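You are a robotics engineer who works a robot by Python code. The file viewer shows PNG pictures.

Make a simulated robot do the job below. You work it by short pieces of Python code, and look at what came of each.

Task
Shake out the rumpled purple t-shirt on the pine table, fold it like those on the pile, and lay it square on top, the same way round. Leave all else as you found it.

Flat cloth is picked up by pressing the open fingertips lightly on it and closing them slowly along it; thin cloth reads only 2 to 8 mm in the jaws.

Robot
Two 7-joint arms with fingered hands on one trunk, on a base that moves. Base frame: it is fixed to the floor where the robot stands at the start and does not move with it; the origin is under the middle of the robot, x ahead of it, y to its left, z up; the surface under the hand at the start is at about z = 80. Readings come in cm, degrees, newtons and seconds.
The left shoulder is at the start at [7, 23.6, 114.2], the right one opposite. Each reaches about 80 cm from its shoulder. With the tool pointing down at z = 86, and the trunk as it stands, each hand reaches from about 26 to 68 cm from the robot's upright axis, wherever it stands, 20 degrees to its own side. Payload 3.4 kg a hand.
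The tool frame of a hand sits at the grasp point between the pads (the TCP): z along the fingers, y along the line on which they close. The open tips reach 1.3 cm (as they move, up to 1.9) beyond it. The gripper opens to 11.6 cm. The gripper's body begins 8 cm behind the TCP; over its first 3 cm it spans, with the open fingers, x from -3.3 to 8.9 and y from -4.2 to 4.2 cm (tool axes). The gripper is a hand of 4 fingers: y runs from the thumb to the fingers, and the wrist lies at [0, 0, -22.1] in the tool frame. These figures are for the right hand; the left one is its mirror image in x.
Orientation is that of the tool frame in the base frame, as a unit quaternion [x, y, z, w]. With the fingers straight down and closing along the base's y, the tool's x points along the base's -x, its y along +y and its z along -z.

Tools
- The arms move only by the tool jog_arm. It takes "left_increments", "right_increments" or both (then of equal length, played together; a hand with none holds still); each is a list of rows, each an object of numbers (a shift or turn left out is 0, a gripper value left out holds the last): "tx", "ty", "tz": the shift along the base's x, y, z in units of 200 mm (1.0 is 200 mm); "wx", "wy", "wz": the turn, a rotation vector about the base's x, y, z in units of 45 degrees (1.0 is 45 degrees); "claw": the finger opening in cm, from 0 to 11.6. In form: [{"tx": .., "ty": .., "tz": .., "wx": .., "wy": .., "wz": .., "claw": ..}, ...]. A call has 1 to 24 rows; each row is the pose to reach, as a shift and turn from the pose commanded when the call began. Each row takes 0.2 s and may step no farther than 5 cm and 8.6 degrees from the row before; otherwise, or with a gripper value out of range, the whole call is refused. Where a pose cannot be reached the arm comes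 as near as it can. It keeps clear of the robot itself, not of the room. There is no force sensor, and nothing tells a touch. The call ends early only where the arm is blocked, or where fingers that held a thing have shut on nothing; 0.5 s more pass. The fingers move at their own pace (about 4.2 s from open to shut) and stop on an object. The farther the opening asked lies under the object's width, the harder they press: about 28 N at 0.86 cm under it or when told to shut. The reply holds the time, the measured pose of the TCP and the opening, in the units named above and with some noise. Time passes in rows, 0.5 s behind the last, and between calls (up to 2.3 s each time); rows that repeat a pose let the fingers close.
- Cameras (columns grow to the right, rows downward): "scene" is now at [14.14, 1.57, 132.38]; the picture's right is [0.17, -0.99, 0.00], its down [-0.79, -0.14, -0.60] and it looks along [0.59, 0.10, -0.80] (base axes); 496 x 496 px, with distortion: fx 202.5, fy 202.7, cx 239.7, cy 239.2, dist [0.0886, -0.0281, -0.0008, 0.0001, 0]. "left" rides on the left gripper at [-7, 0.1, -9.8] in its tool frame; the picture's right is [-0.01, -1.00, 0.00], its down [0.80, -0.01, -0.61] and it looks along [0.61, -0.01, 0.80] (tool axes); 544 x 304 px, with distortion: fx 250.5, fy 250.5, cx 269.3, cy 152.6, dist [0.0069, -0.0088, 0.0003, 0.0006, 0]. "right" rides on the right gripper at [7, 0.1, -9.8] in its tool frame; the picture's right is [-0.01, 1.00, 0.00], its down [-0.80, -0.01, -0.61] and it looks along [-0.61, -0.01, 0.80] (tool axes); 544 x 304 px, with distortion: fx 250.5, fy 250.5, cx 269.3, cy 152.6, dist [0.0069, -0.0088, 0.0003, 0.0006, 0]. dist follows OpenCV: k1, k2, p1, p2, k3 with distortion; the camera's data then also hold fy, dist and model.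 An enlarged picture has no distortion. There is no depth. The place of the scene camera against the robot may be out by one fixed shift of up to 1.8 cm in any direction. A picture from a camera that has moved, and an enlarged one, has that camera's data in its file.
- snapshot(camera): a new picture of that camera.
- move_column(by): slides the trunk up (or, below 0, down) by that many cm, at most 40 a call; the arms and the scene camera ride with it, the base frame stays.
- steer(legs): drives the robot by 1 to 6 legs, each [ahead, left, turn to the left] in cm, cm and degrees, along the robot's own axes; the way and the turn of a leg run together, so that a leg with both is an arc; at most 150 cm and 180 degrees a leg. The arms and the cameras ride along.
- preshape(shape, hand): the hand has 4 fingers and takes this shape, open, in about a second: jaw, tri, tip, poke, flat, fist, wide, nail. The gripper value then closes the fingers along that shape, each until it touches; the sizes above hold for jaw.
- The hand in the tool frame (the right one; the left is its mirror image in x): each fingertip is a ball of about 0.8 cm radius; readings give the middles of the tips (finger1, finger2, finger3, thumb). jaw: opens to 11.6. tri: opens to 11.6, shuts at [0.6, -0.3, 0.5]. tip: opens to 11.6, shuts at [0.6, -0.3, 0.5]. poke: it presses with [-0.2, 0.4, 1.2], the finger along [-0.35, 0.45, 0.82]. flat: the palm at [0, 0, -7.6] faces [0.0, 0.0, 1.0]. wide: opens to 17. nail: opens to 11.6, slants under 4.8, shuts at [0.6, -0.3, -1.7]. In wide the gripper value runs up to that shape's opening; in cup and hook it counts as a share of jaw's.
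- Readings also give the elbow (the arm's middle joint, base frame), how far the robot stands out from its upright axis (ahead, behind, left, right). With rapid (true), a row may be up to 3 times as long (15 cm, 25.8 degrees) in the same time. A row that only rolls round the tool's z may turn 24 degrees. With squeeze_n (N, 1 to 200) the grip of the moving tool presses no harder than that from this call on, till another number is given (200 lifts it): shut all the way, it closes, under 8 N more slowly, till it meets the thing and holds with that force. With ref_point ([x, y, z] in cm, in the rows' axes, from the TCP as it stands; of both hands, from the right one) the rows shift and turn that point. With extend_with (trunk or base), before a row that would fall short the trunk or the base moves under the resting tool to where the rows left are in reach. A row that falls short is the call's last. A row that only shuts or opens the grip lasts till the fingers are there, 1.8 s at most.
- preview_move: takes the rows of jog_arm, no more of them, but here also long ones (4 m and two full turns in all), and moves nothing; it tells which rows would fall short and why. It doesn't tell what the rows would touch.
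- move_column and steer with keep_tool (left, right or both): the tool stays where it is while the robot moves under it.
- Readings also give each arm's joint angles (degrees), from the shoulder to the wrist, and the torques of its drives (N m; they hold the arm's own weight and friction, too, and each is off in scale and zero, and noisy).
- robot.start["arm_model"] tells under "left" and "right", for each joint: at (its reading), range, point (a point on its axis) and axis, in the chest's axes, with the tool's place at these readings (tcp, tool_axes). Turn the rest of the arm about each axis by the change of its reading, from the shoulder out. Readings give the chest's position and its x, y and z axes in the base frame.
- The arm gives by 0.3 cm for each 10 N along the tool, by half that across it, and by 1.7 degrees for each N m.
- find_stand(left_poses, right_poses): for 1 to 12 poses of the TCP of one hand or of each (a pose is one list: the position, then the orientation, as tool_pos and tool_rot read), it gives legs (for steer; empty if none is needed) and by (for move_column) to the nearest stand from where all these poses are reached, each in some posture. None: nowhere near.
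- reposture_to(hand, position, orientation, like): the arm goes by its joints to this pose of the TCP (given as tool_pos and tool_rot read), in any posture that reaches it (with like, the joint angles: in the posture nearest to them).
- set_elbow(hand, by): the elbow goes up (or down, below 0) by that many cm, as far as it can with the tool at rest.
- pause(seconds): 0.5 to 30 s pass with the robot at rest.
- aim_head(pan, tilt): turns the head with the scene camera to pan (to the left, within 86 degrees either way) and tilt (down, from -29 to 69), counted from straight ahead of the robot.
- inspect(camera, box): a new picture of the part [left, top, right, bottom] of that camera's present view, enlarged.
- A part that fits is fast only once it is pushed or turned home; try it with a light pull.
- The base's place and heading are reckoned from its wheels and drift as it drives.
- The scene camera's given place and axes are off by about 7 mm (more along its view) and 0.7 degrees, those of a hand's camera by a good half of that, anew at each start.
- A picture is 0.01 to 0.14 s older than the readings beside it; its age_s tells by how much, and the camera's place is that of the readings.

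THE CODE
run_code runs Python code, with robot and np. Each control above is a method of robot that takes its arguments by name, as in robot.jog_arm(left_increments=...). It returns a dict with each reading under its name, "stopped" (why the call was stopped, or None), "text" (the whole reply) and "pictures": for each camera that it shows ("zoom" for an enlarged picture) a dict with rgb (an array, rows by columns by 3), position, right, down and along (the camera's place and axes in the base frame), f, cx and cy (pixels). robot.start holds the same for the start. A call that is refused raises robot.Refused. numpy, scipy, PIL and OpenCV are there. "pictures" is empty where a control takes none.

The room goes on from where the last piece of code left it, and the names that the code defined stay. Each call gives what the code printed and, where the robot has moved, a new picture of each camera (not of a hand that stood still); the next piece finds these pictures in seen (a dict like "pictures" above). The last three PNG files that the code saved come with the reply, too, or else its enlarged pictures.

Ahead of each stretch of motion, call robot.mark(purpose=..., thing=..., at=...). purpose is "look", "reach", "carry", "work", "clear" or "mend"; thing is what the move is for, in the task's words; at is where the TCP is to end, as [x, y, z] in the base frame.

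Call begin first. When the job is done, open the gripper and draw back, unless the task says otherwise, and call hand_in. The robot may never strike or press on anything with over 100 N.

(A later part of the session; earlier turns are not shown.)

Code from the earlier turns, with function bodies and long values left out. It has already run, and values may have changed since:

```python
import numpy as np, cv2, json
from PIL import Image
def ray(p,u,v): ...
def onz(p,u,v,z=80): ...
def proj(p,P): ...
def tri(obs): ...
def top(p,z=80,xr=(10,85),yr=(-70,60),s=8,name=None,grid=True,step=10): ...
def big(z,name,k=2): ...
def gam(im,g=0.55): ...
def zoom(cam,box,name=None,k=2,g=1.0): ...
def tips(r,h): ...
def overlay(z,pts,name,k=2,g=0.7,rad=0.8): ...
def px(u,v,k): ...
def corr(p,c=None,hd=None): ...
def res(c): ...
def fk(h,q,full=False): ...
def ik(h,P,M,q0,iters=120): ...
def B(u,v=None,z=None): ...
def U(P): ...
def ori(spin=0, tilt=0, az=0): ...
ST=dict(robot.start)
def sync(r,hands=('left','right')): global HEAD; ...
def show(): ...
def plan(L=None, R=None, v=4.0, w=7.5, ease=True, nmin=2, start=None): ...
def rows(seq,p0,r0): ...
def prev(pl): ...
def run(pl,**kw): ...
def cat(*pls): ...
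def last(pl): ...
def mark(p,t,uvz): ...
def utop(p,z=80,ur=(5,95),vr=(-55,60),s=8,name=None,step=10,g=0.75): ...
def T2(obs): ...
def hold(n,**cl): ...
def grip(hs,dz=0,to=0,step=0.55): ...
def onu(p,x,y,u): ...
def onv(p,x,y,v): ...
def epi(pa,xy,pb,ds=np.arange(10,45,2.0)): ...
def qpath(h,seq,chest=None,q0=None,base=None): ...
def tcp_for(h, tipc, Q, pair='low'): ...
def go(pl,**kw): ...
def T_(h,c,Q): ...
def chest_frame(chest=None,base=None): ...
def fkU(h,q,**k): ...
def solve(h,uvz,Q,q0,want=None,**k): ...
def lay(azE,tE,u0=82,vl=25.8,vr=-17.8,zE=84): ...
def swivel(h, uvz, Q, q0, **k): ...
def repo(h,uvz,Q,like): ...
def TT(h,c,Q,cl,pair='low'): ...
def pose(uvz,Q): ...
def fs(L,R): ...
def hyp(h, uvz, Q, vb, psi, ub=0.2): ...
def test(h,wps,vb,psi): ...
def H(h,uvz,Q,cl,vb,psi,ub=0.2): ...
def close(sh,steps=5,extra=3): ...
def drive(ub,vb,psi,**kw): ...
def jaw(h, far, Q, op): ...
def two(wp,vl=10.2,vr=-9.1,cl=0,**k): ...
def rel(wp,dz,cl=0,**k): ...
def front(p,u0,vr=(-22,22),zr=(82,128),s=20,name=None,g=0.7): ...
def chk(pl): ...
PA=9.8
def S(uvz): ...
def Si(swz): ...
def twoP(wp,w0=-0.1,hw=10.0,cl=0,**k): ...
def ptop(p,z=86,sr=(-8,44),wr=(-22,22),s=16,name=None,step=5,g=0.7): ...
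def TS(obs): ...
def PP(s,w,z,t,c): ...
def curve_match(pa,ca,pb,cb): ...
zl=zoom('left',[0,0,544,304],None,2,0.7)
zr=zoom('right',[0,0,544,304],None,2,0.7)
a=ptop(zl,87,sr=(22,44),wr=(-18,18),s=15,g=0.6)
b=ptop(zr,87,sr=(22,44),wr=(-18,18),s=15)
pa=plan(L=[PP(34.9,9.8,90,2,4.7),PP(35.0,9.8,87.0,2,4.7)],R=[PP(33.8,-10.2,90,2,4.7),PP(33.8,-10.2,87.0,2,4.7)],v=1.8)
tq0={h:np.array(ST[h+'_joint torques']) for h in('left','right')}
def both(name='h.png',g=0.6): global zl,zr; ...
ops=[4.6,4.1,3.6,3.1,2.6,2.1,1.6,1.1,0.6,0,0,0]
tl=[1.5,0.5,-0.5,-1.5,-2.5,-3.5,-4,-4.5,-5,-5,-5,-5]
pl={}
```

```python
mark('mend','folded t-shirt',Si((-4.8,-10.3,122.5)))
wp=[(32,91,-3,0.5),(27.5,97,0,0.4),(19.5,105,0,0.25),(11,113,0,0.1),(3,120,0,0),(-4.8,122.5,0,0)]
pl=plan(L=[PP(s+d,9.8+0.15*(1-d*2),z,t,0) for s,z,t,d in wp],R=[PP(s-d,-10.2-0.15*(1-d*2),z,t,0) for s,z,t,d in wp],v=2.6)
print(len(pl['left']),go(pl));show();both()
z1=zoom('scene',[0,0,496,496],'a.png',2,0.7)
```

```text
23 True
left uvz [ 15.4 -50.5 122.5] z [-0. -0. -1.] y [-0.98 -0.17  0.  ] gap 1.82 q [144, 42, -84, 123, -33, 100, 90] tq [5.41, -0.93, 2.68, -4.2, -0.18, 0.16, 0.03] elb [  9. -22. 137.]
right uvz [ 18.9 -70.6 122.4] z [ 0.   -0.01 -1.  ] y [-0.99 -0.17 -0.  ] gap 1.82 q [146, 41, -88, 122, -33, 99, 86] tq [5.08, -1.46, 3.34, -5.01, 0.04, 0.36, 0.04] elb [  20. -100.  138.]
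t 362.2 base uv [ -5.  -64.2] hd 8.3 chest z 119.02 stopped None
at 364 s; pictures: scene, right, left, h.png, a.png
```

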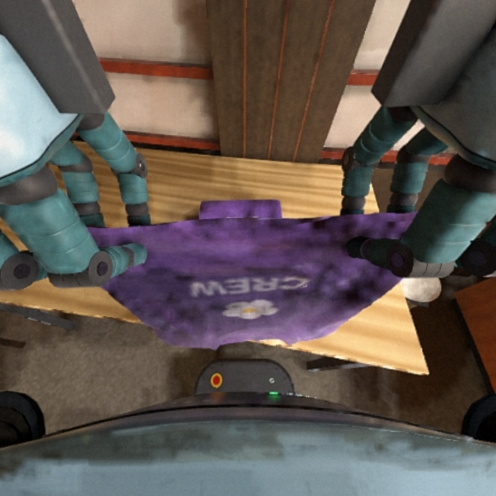

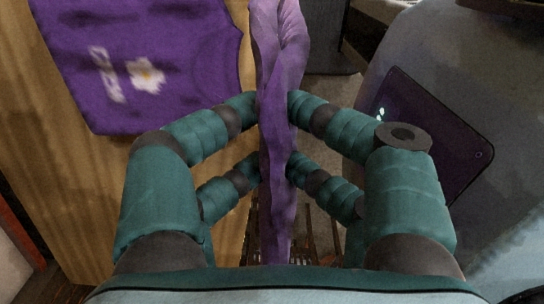

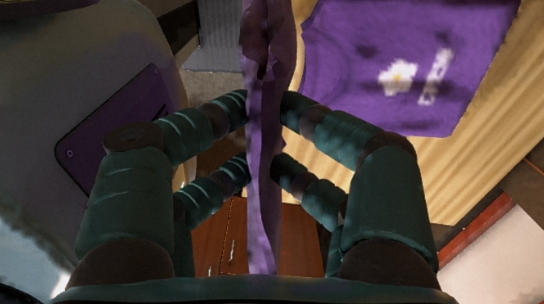

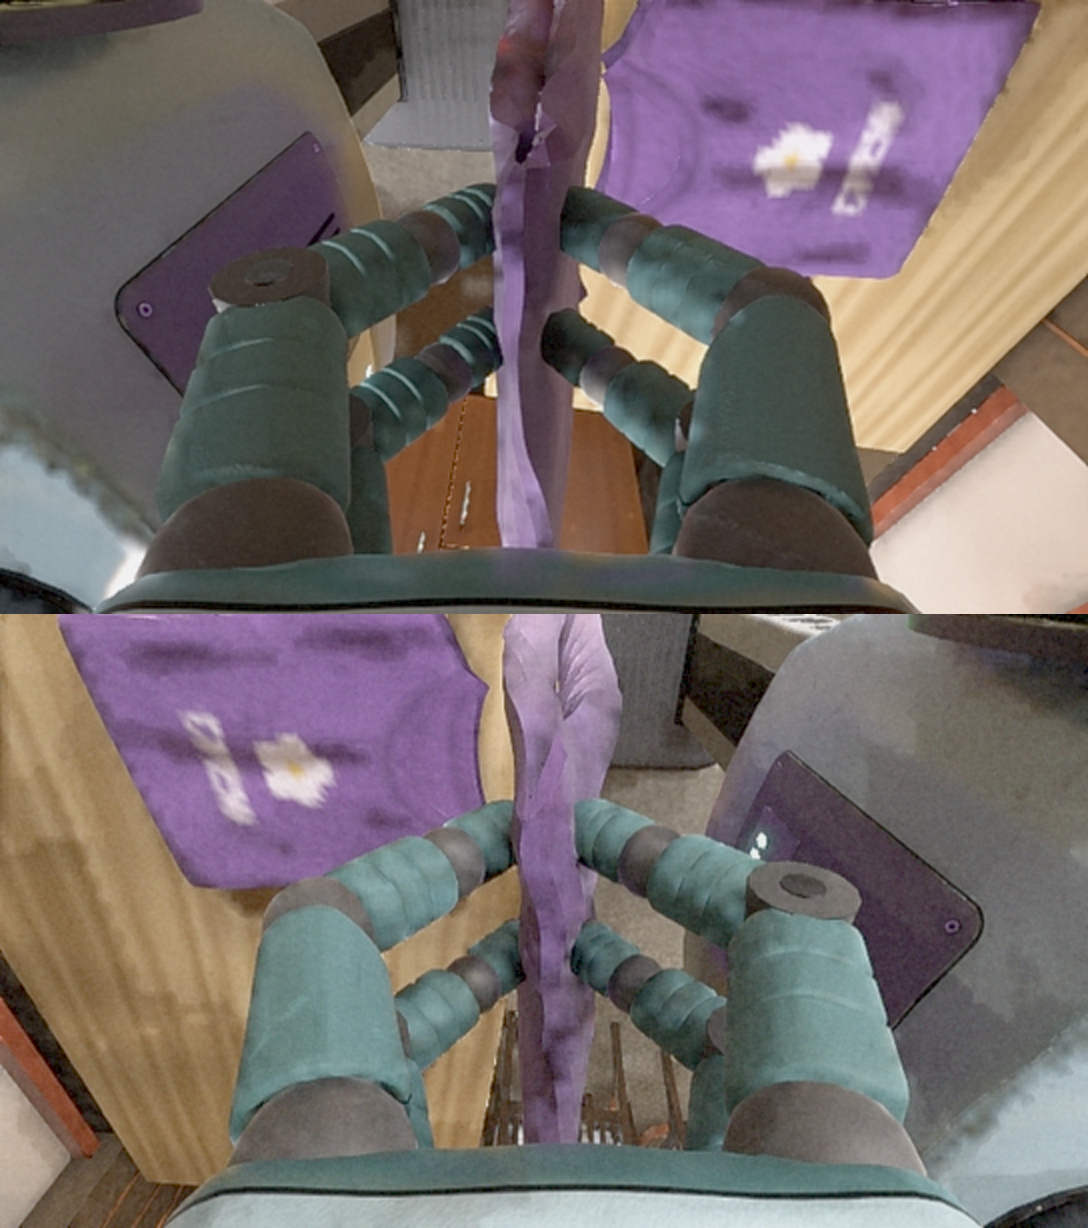

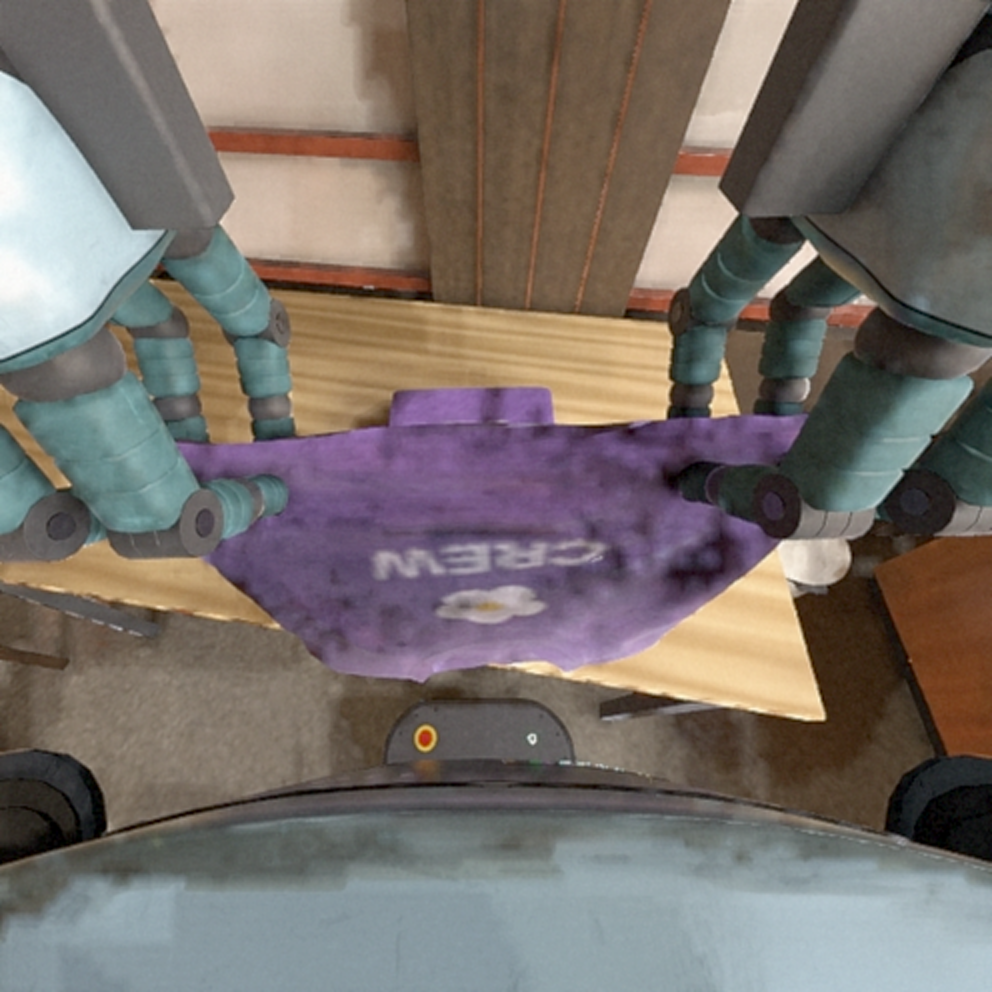

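```python
mark('mend','folded t-shirt',Si((31.6,-10.4,91.3)))
wp=[(-4.4,118.6),(-2,115.8),(3,115.0),(9,113.8),(13.5,111.2),(17.5,107.3)]
pl=plan(L=[PP(s+0.15,9.85,z,0,0) for s,z in wp],R=[PP(s-0.15,-10.45,z,0,0) for s,z in wp],v=2.0)
print(len(pl['left']),go(pl));show();both()
z1=zoom('scene',[160,170,330,330],'a.png',2,0.6)
c1=corr(z1);ptop(c1,87,name='t.png');
```

```text
17 True
left uvz [ 37.5 -46.8 107.3] z [ 0.  0. -1.] y [-0.98 -0.17  0.  ] gap 1.82 q [119, 35, -105, 102, -67, 87, 65] tq [11.16, 0.55, 5.57, -1.44, -0.46, 0.01, 0.1] elb [ 18. -23. 130.]
right uvz [ 40.8 -66.9 107.3] z [ 0. -0. -1.] y [-0.99 -0.17 -0.  ] gap 1.82 q [121, 31, -108, 100, -65, 85, 62] tq [10.7, -0.18, 6.09, -2.6, -0.19, 0.14, 0.13] elb [ 28. -95. 131.]
t 368.0 base uv [ -5.  -64.2] hd 8.3 chest z 119.01 stopped None
at 369 s; pictures: scene, right, left, h.png, a.png, t.png
```

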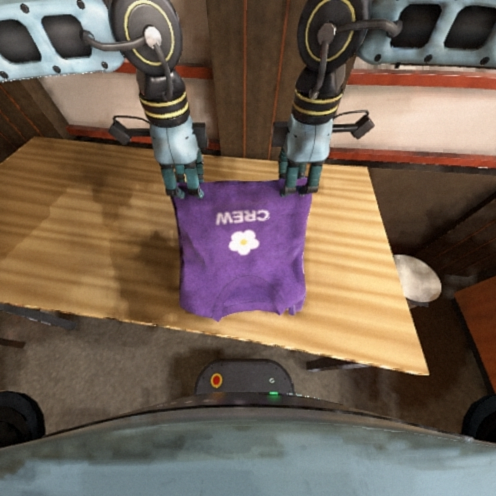

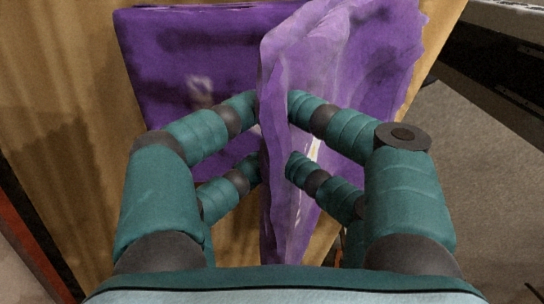

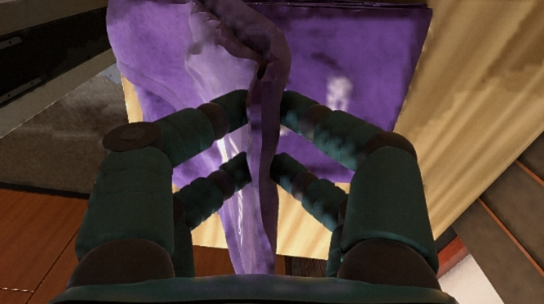

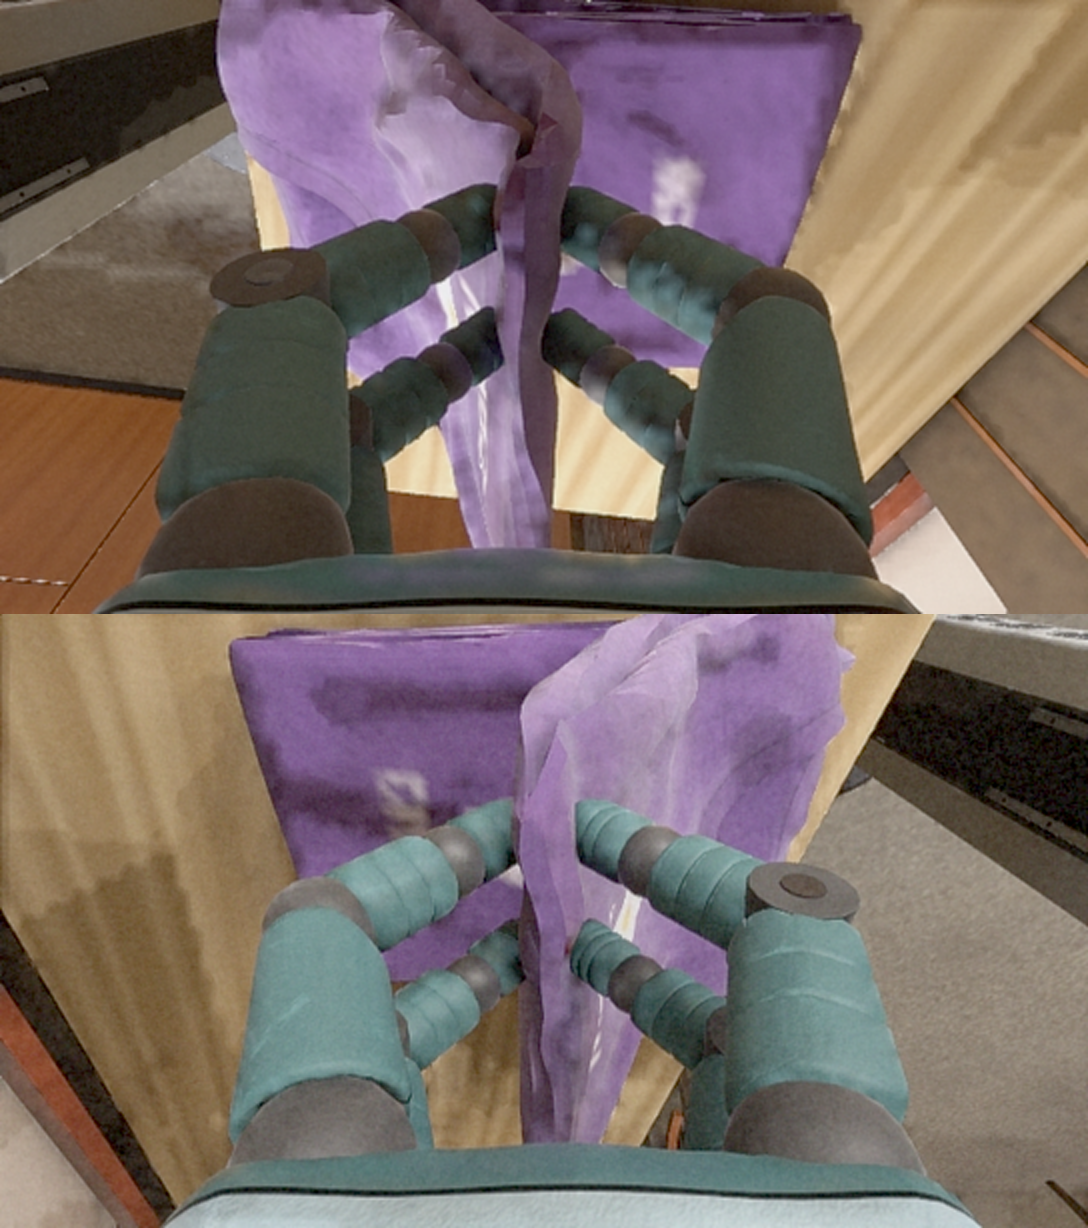

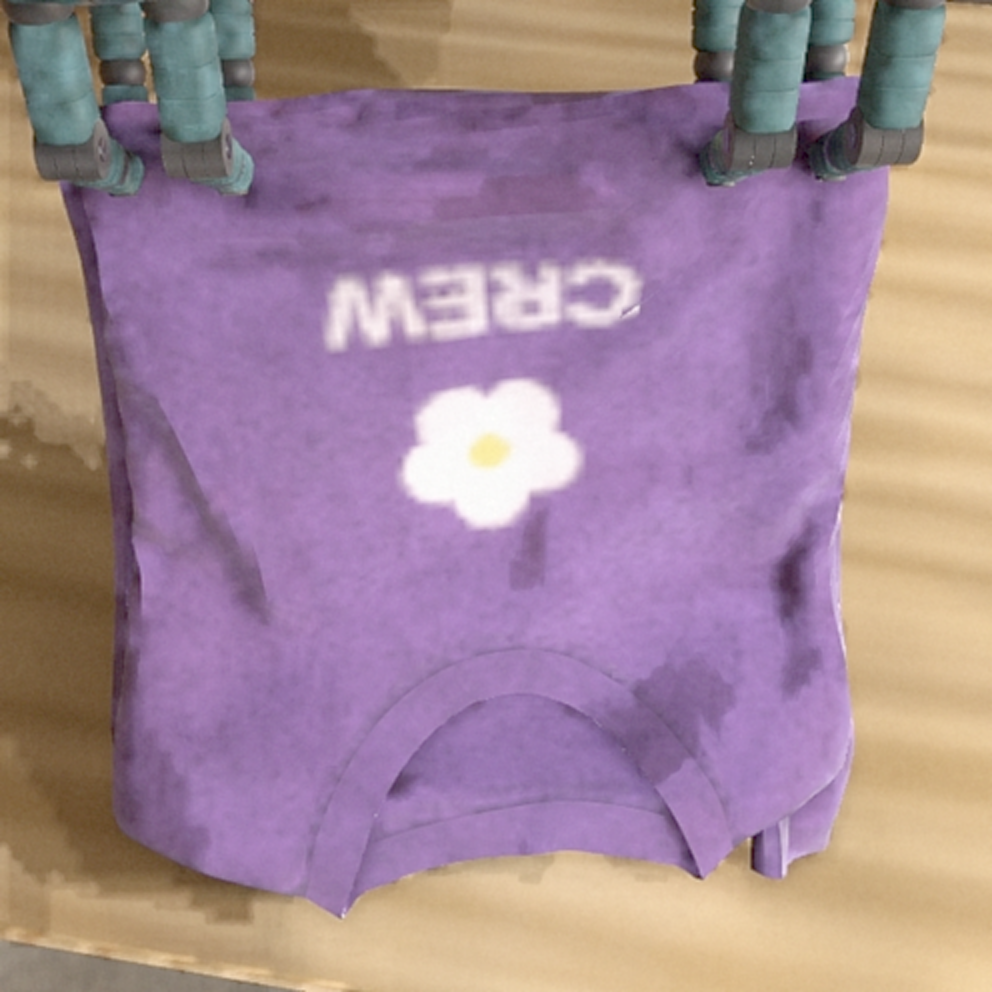

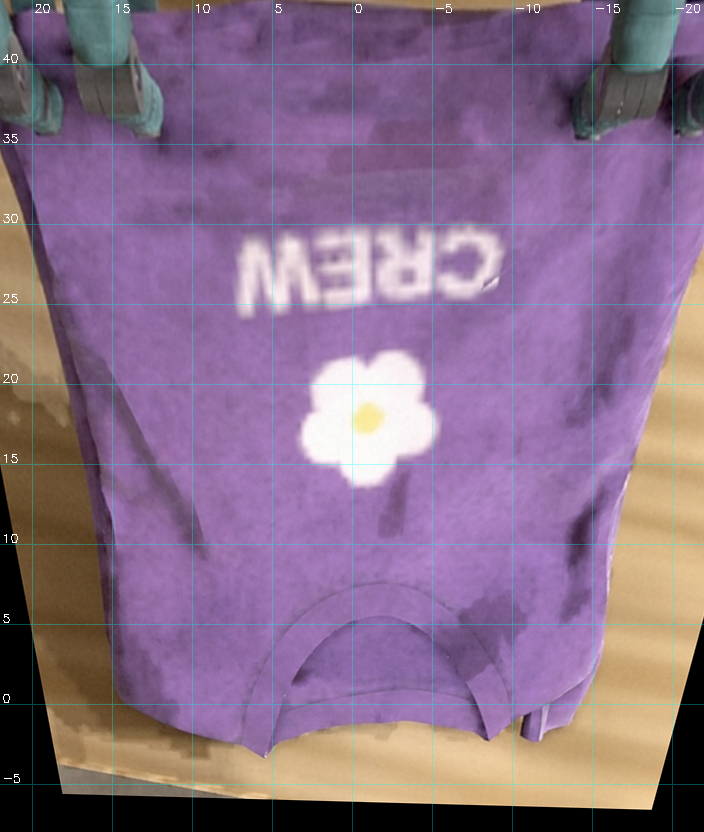

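```python
wp=[(23.2,103),(27.6,98.3),(30.4,94.7),(31.8,91.6)]
pl=plan(L=[PP(s+0.25,10.0,z,0,0) for s,z in wp],R=[PP(s-0.25,-10.3,z,0,0) for s,z in wp],v=2.0)
print(len(pl['left']),go(pl));show();both()
z1=zoom('scene',[170,180,320,330],'a.png',2,0.6)
c1=corr(z1);ptop(c1,87,name='t.png');
```

```text
13 True
left uvz [ 51.7 -44.2  91.6] z [ 0.  0. -1.] y [-0.99 -0.17  0.  ] gap 1.82 q [95, 15, -112, 58, -74, 76, 41] tq [14.32, 1.13, 4.21, -0.87, -0.49, -0.16, 0.1] elb [ 24. -31. 121.]
right uvz [ 54.7 -64.2  91.5] z [ 0. -0. -1.] y [-0.99 -0.17 -0.  ] gap 1.76 q [96, 10, -114, 53, -72, 76, 39] tq [14.3, 0.36, 4.6, -2.03, -0.2, 0.0, 0.11] elb [ 33. -84. 121.]
t 371.6 base uv [ -5.  -64.2] hd 8.3 chest z 119.11 stopped None
at 373 s; pictures: scene, right, left, h.png, a.png, t.png
```

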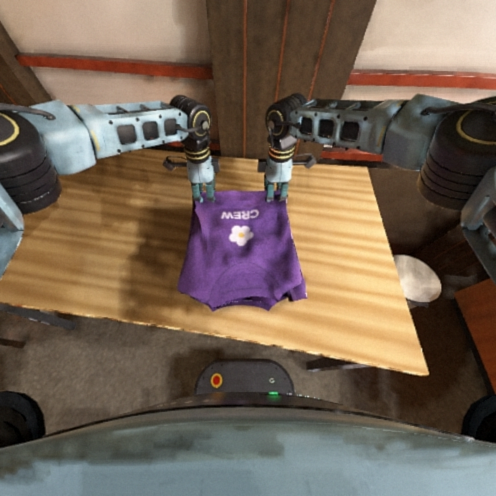

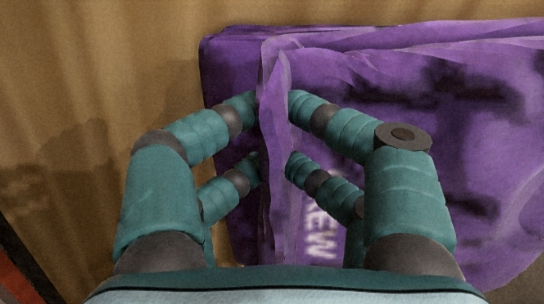

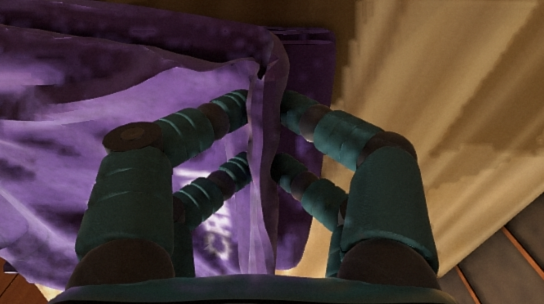

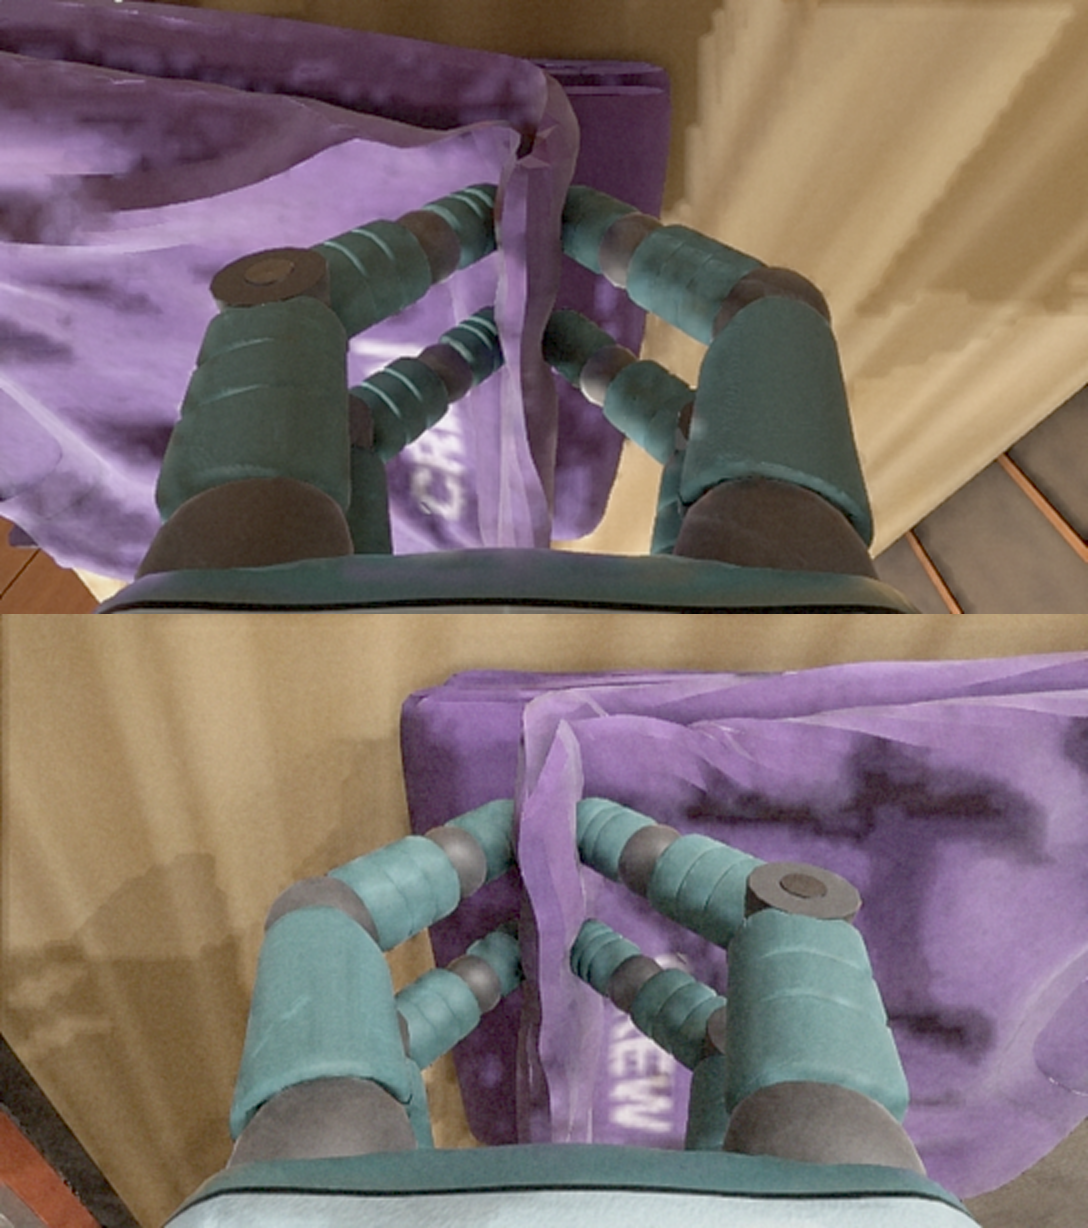

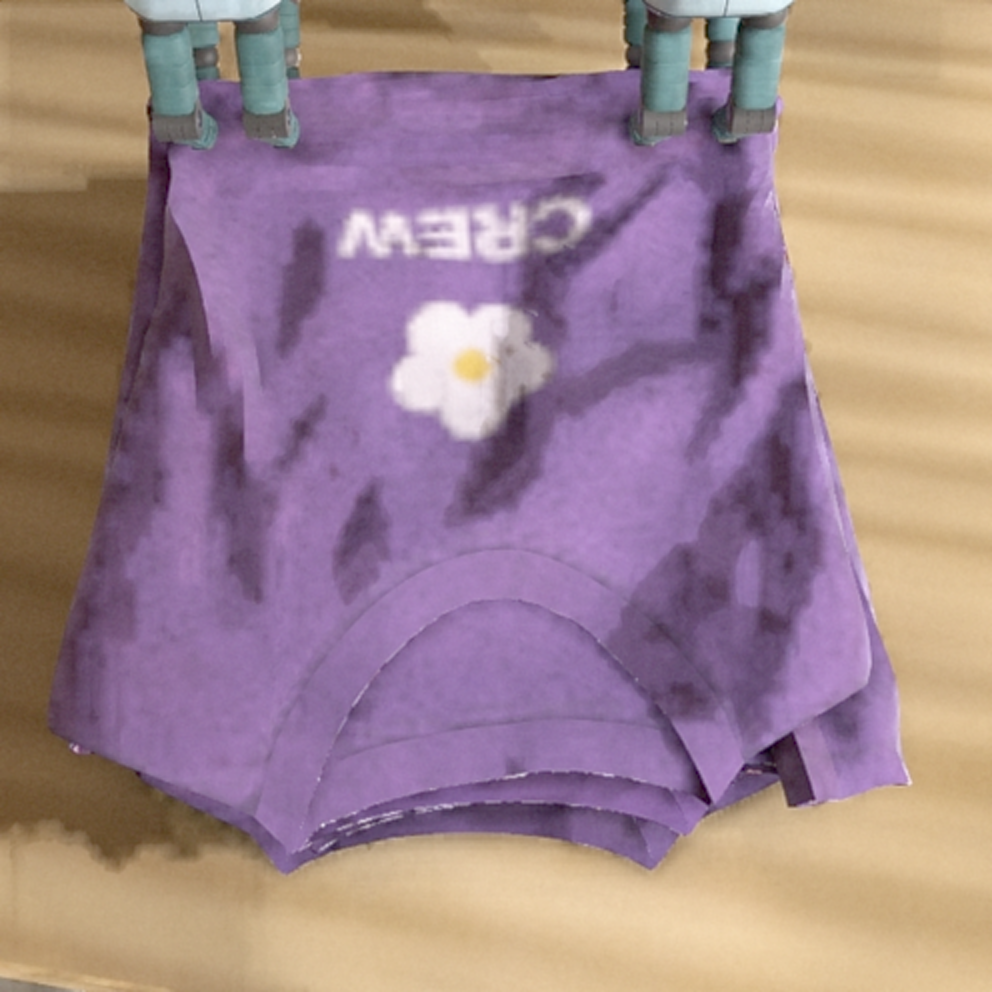

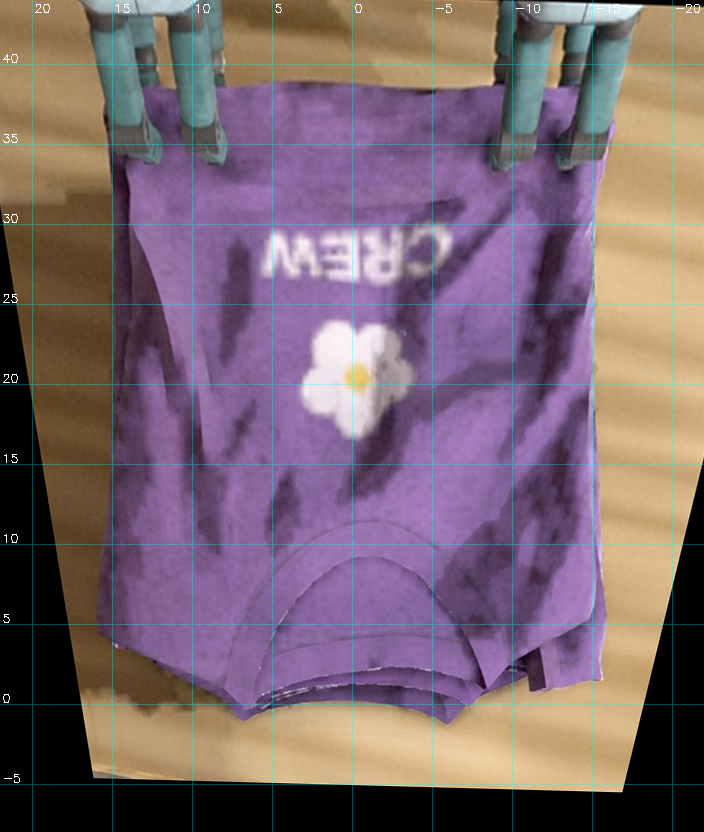

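```python
mark('clear','folded t-shirt',Si((34.3,-10.3,91)))
pl={}
for h,w,d in(('left',10.0,0.25),('right',-10.3,-0.25)):
    s=[]
    for i in range(1,11):
        f=i/10;g=max(0,(i-1)/9)
        s.append((B(Si((31.8+d+0.4*min(1,i/2)+2.2*g,w,91.6-0.7*min(1,i/2)))),ori(90+PA,4*g,PA),min(5.6,1.0+4.6*f)))
    pl[h]=s
print(go(pl));show();both()
z1=zoom('scene',[170,180,320,330],'a.png',2,0.6)
c1=corr(z1);ptop(c1,88,name='t.png');
```

```text
True
left uvz [ 54.3 -43.7  90.9] z [ 0.07  0.01 -1.  ] y [-0.98 -0.17 -0.07] gap 5.57 q [94, 12, -112, 52, -76, 72, 39] tq [15.05, 1.16, 4.0, -0.77, -0.34, -0.17, 0.1] elb [ 25. -33. 120.]
right uvz [ 57.3 -63.8  90.9] z [ 0.07  0.01 -1.  ] y [-0.98 -0.17 -0.07] gap 5.57 q [94, 7, -114, 46, -73, 73, 36] tq [14.85, -0.35, 4.6, -2.41, 0.04, 0.09, 0.03] elb [ 32. -83. 120.]
t 375.9 base uv [ -5.  -64.2] hd 8.3 chest z 119.11 stopped None
at 376 s; pictures: scene, right, left, h.png, a.png, t.png
```

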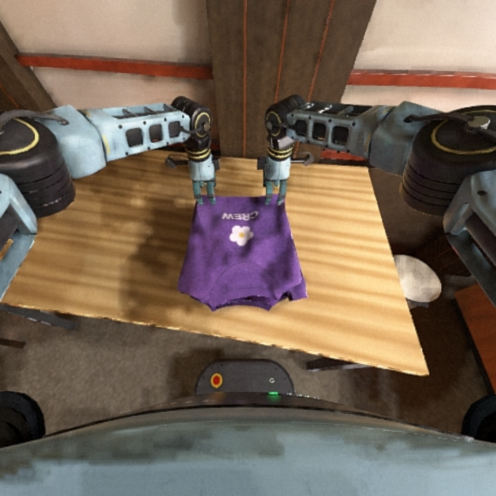

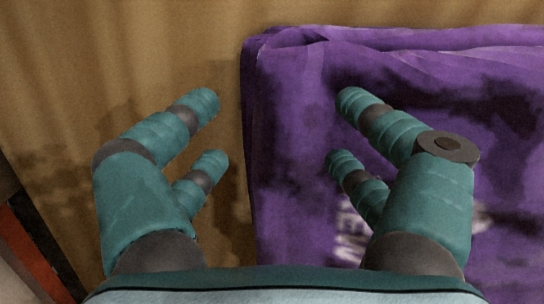

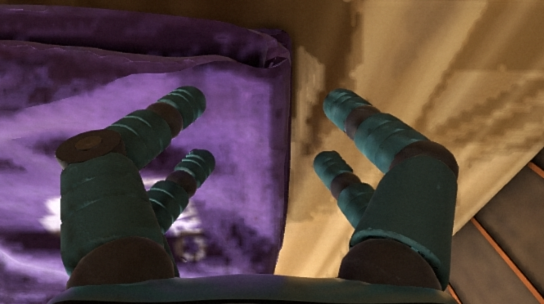

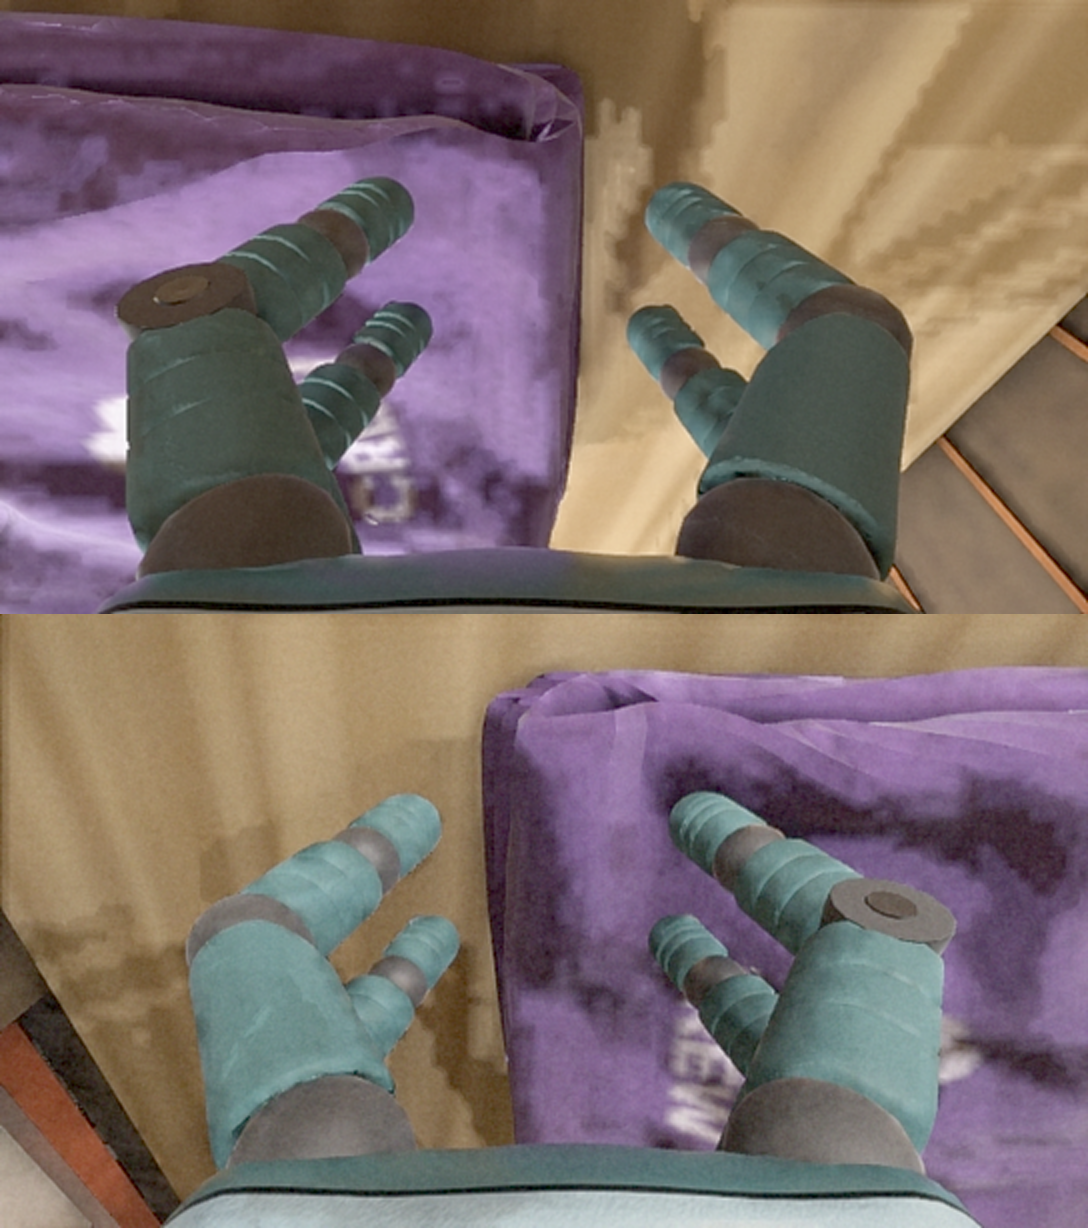

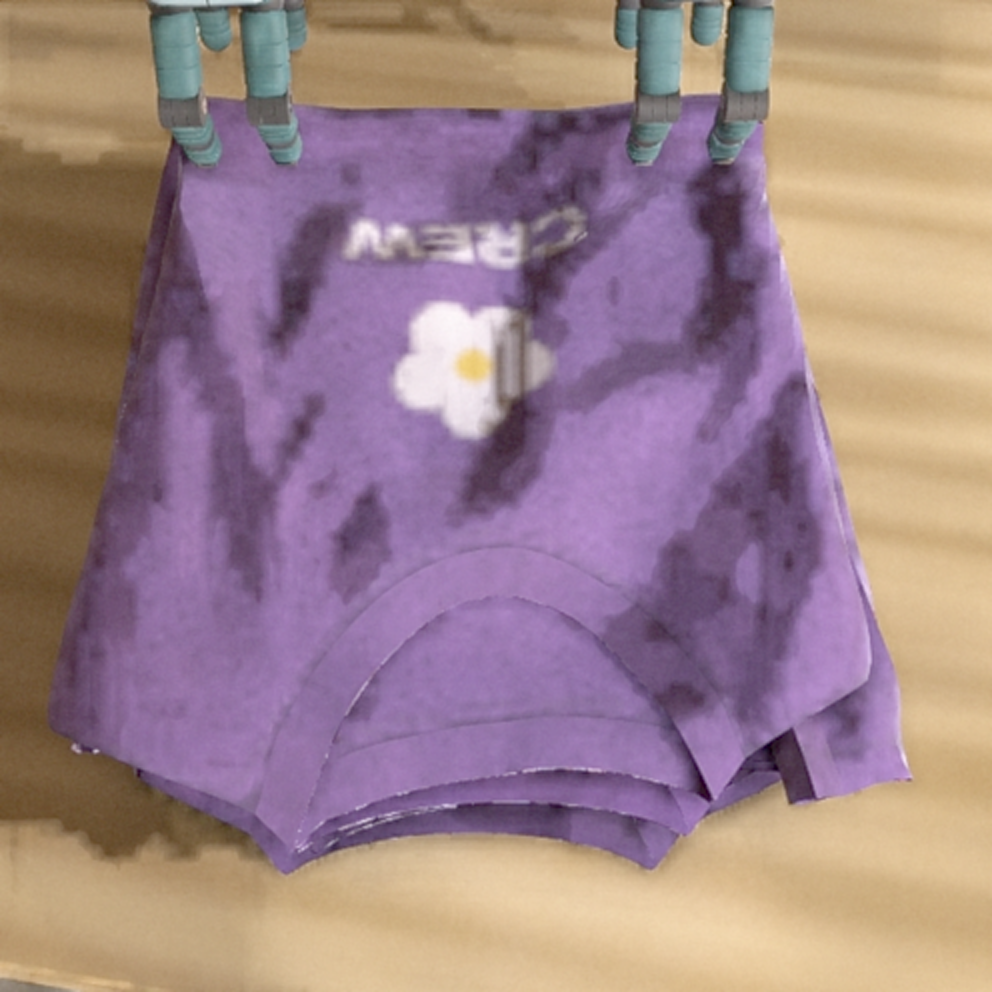

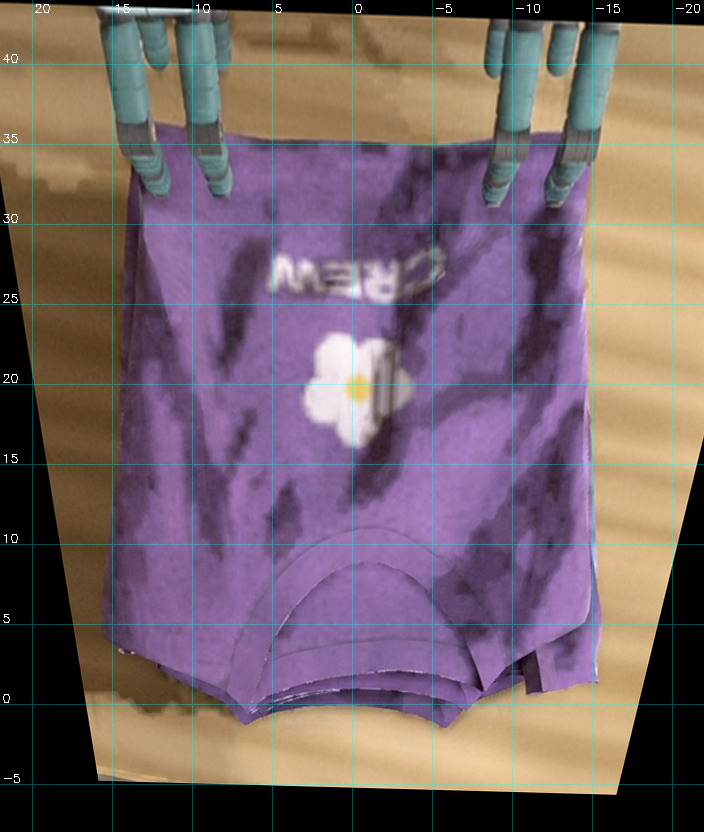

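```python
mark('clear','folded t-shirt',Si((11,-23,99)))
pl=plan(L=[PP(34,10.5,95,4,6.5),PP(26,17,98.5,2,9),PP(11,23,99,0,11.6)],R=[PP(33.5,-10.8,95,4,6.5),PP(26,-17,98.5,2,9),PP(11,-23,99,0,11.6)],v=3.2)
print(go(pl));show();both()
z1=zoom('scene',[170,180,320,330],'a.png',2,0.7)
c1=corr(z1);ptop(c1,87.5,name='t.png');
```

```text
True
left uvz [ 28.7 -35.   99. ] z [ 0. -0. -1.] y [-0.99 -0.17 -0.  ] gap 11.59 q [121, 67, -118, 128, -81, 83, 59] tq [7.57, -2.63, 5.23, -0.41, -0.22, -0.05, 0.07] elb [  7. -14. 124.]
right uvz [ 36.6 -80.3  99. ] z [-0. -0. -1.] y [-0.99 -0.17  0.  ] gap 11.54 q [123, 61, -121, 125, -78, 80, 58] tq [7.77, -3.47, 6.05, -1.6, -0.1, 0.0, 0.09] elb [  22. -107.  126.]
t 379.3 base uv [ -5.  -64.2] hd 8.3 chest z 118.98 stopped None
at 379 s; pictures: scene, right, left, h.png, a.png, t.png
```

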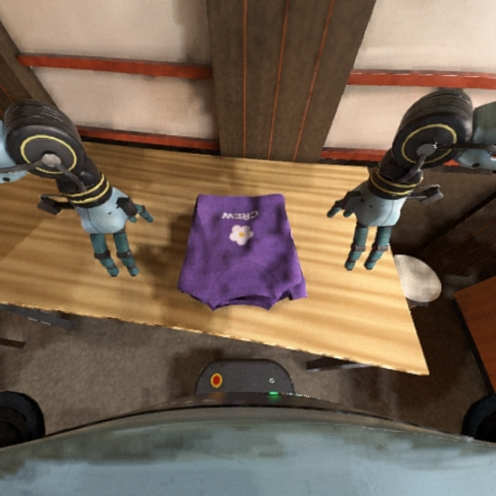

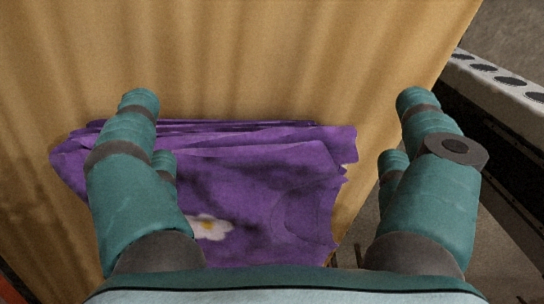

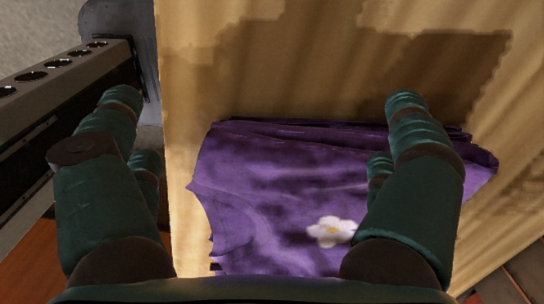

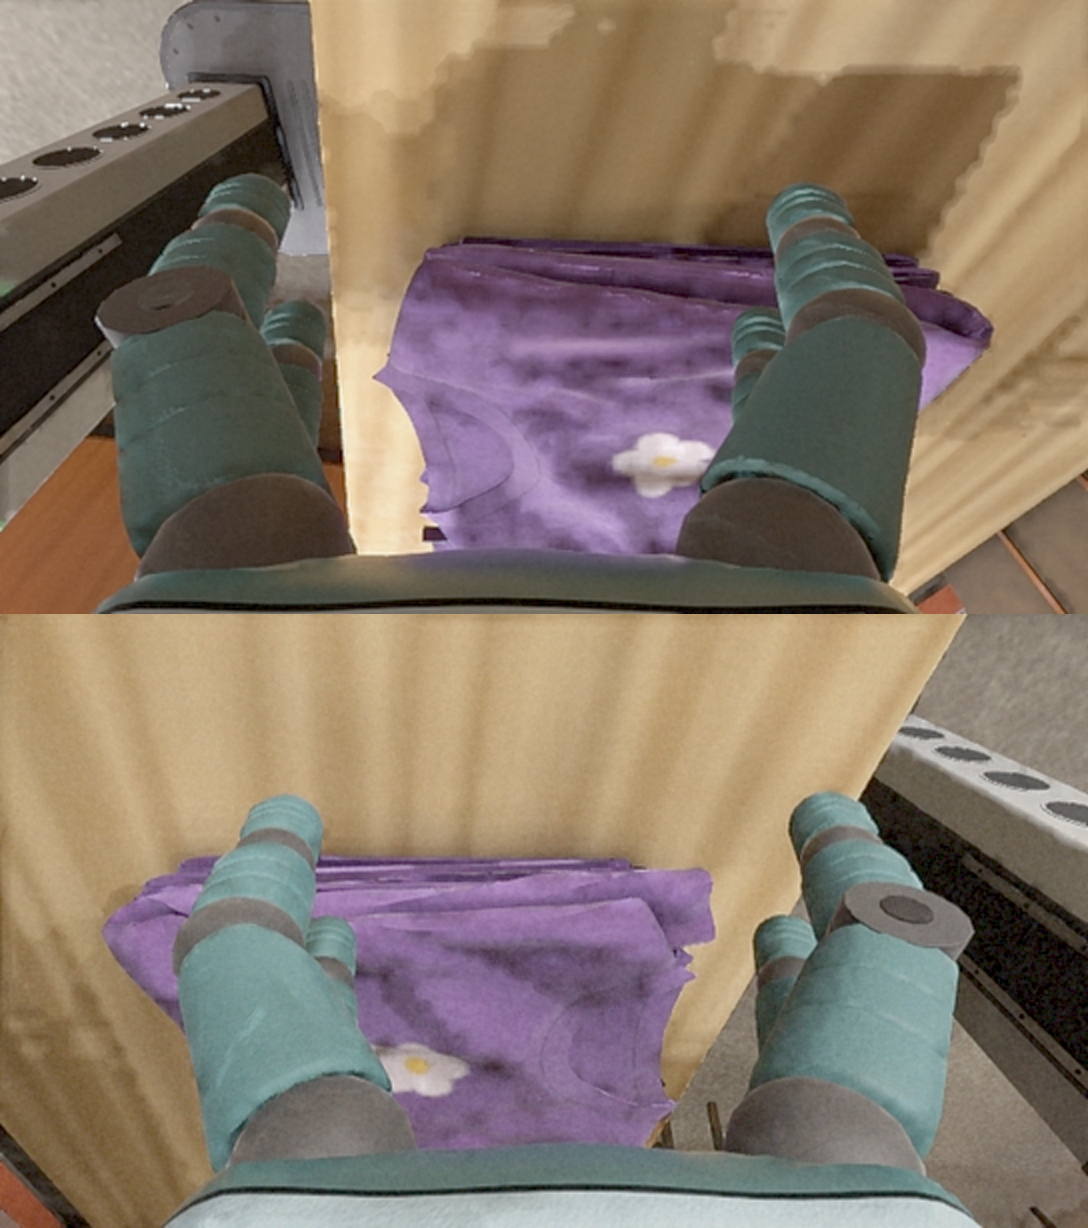

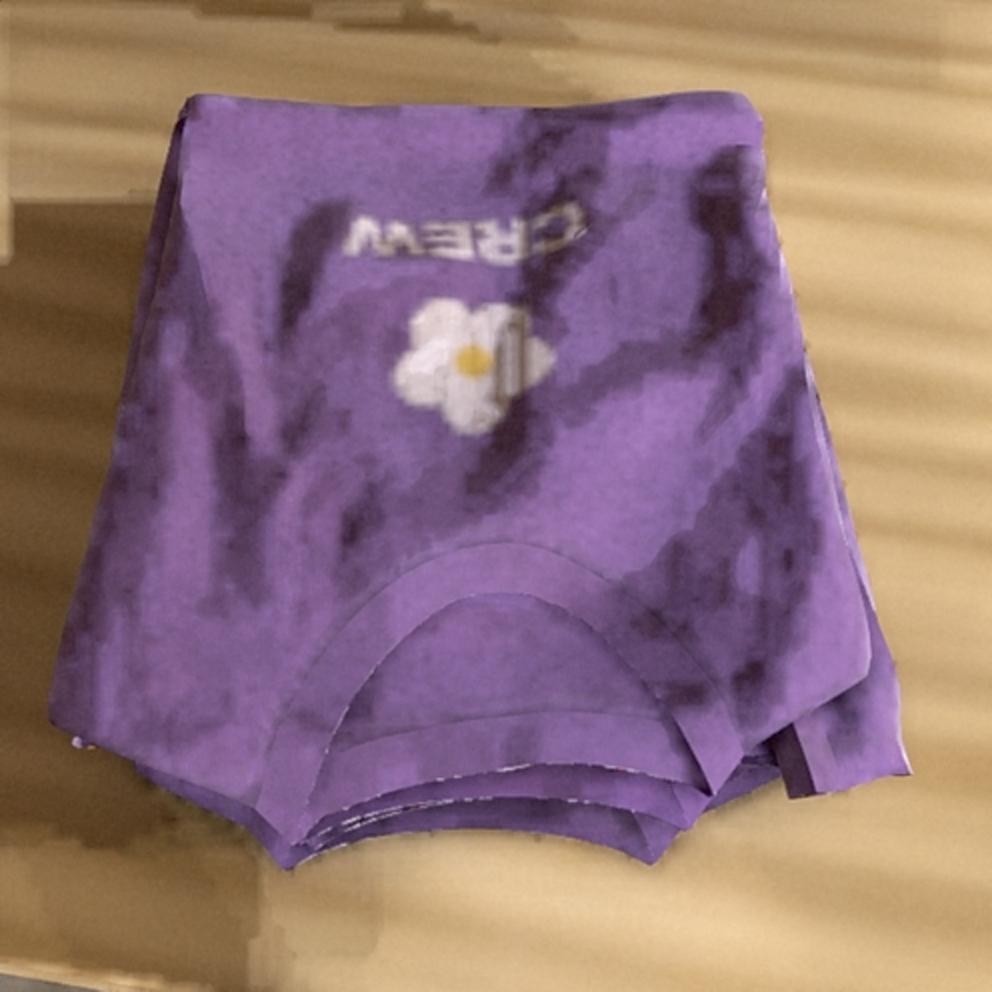

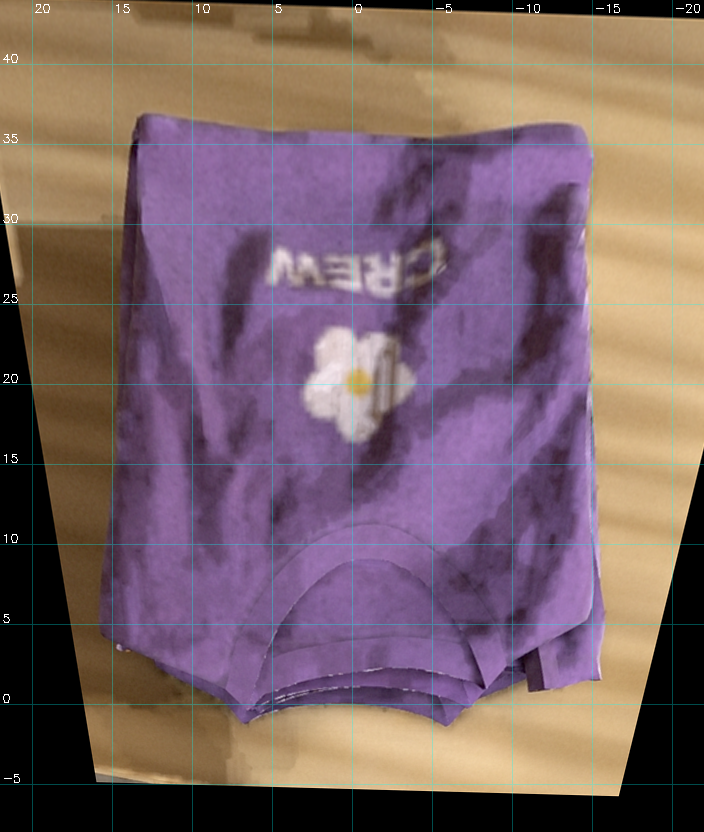

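```python
za=zoom('left',[180,105,390,200],'a.png',2,0.5)
zc=zoom('right',[155,105,380,200],'c.png',2,0.7)
print('flower',TS([(c1,*px(473,360,2)),(zl,*px(663,461,2)),(zr,*px(416,1066-614,2))]))
print('shL',TS([(c1,*px(50,722,2)),(zl,*px(427,252,2))]))
print('shR',TS([(c1,*px(868,678,2)),(zr,*px(638,899-614,2))]))
print('hemR',TS([(c1,*px(910,774,2)),(zr,*px(708,871-614,2))]))
print('neckL',TS([(c1,*px(293,850,2)),(zr,*px(672,1105-614,2))]))
print('neckR',TS([(c1,*px(713,796,2)),(zr,*px(690,977-614,2)),(zl,*px(422,512,2))]))
print('farL',TS([(c1,*px(190,97,2)),(zl,*px(988,340,2))]))
print('farR',TS([(c1,*px(748,98,2)),(zr,*px(104,935-614,2))]))
print('left top edge',curve_match(zl,[(760,305),(700,300),(620,288),(540,276),(480,262)],c1,[(182,190),(160,290),(135,370),(110,470),(80,580),(52,700)]))
print('left ridge',curve_match(zl,[(730,371),(680,375),(620,380),(580,378)],c1,[(182,190),(195,260),(220,330),(245,400),(260,450),(262,520)]))
print('right top edge',curve_match(zr,[(360,300),(450,297),(550,288),(620,285)],c1,[(765,160),(780,260),(803,370),(815,450),(840,530),(865,610),(870,670)]))
```

```text
flower (array([20.31, -0.35, 86.8 ]), [0.31, 0.15, 0.16])
shL (array([ 5.01, 16.36, 85.52]), [0.11, 0.11])
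shR (array([  5.69, -14.83,  86.72]), [0.18, 0.18])
hemR (array([  2.08, -15.98,  85.95]), [0.03, 0.03])
neckL (array([ 0.28,  6.89, 85.26]), [0.18, 0.18])
neckR (array([ 1.55, -8.43, 86.05]), [0.21, 0.26, 0.09])
farL (array([35.43, 13.  , 88.56]), [0.14, 0.14])
farR (array([ 34.04, -14.07,  88.8 ]), [0.28, 0.28])
left top edge [([23.2, 14.0, 86.9], 0.04), ([19.7, 14.5, 87.0], 0.02), ([15.4, 15.0, 86.7], 0.02), ([11.0, 15.6, 86.5], 0.04), ([7.8, 16.1, 85.9], 0.0)]
left ridge [([21.8, 10.7, 88.6], 0.02), ([19.3, 9.7, 88.0], 0.02), ([16.0, 8.6, 87.4], 0.02), ([13.6, 8.5, 87.0], 0.02)]
right top edge [([20.7, -14.5, 87.6], 0.02), ([15.9, -14.5, 87.3], 0.02), ([10.6, -14.9, 87.2], 0.02), ([6.9, -15.0, 87.2], 0.0)]
at 379 s; pictures: a.png, c.png
```

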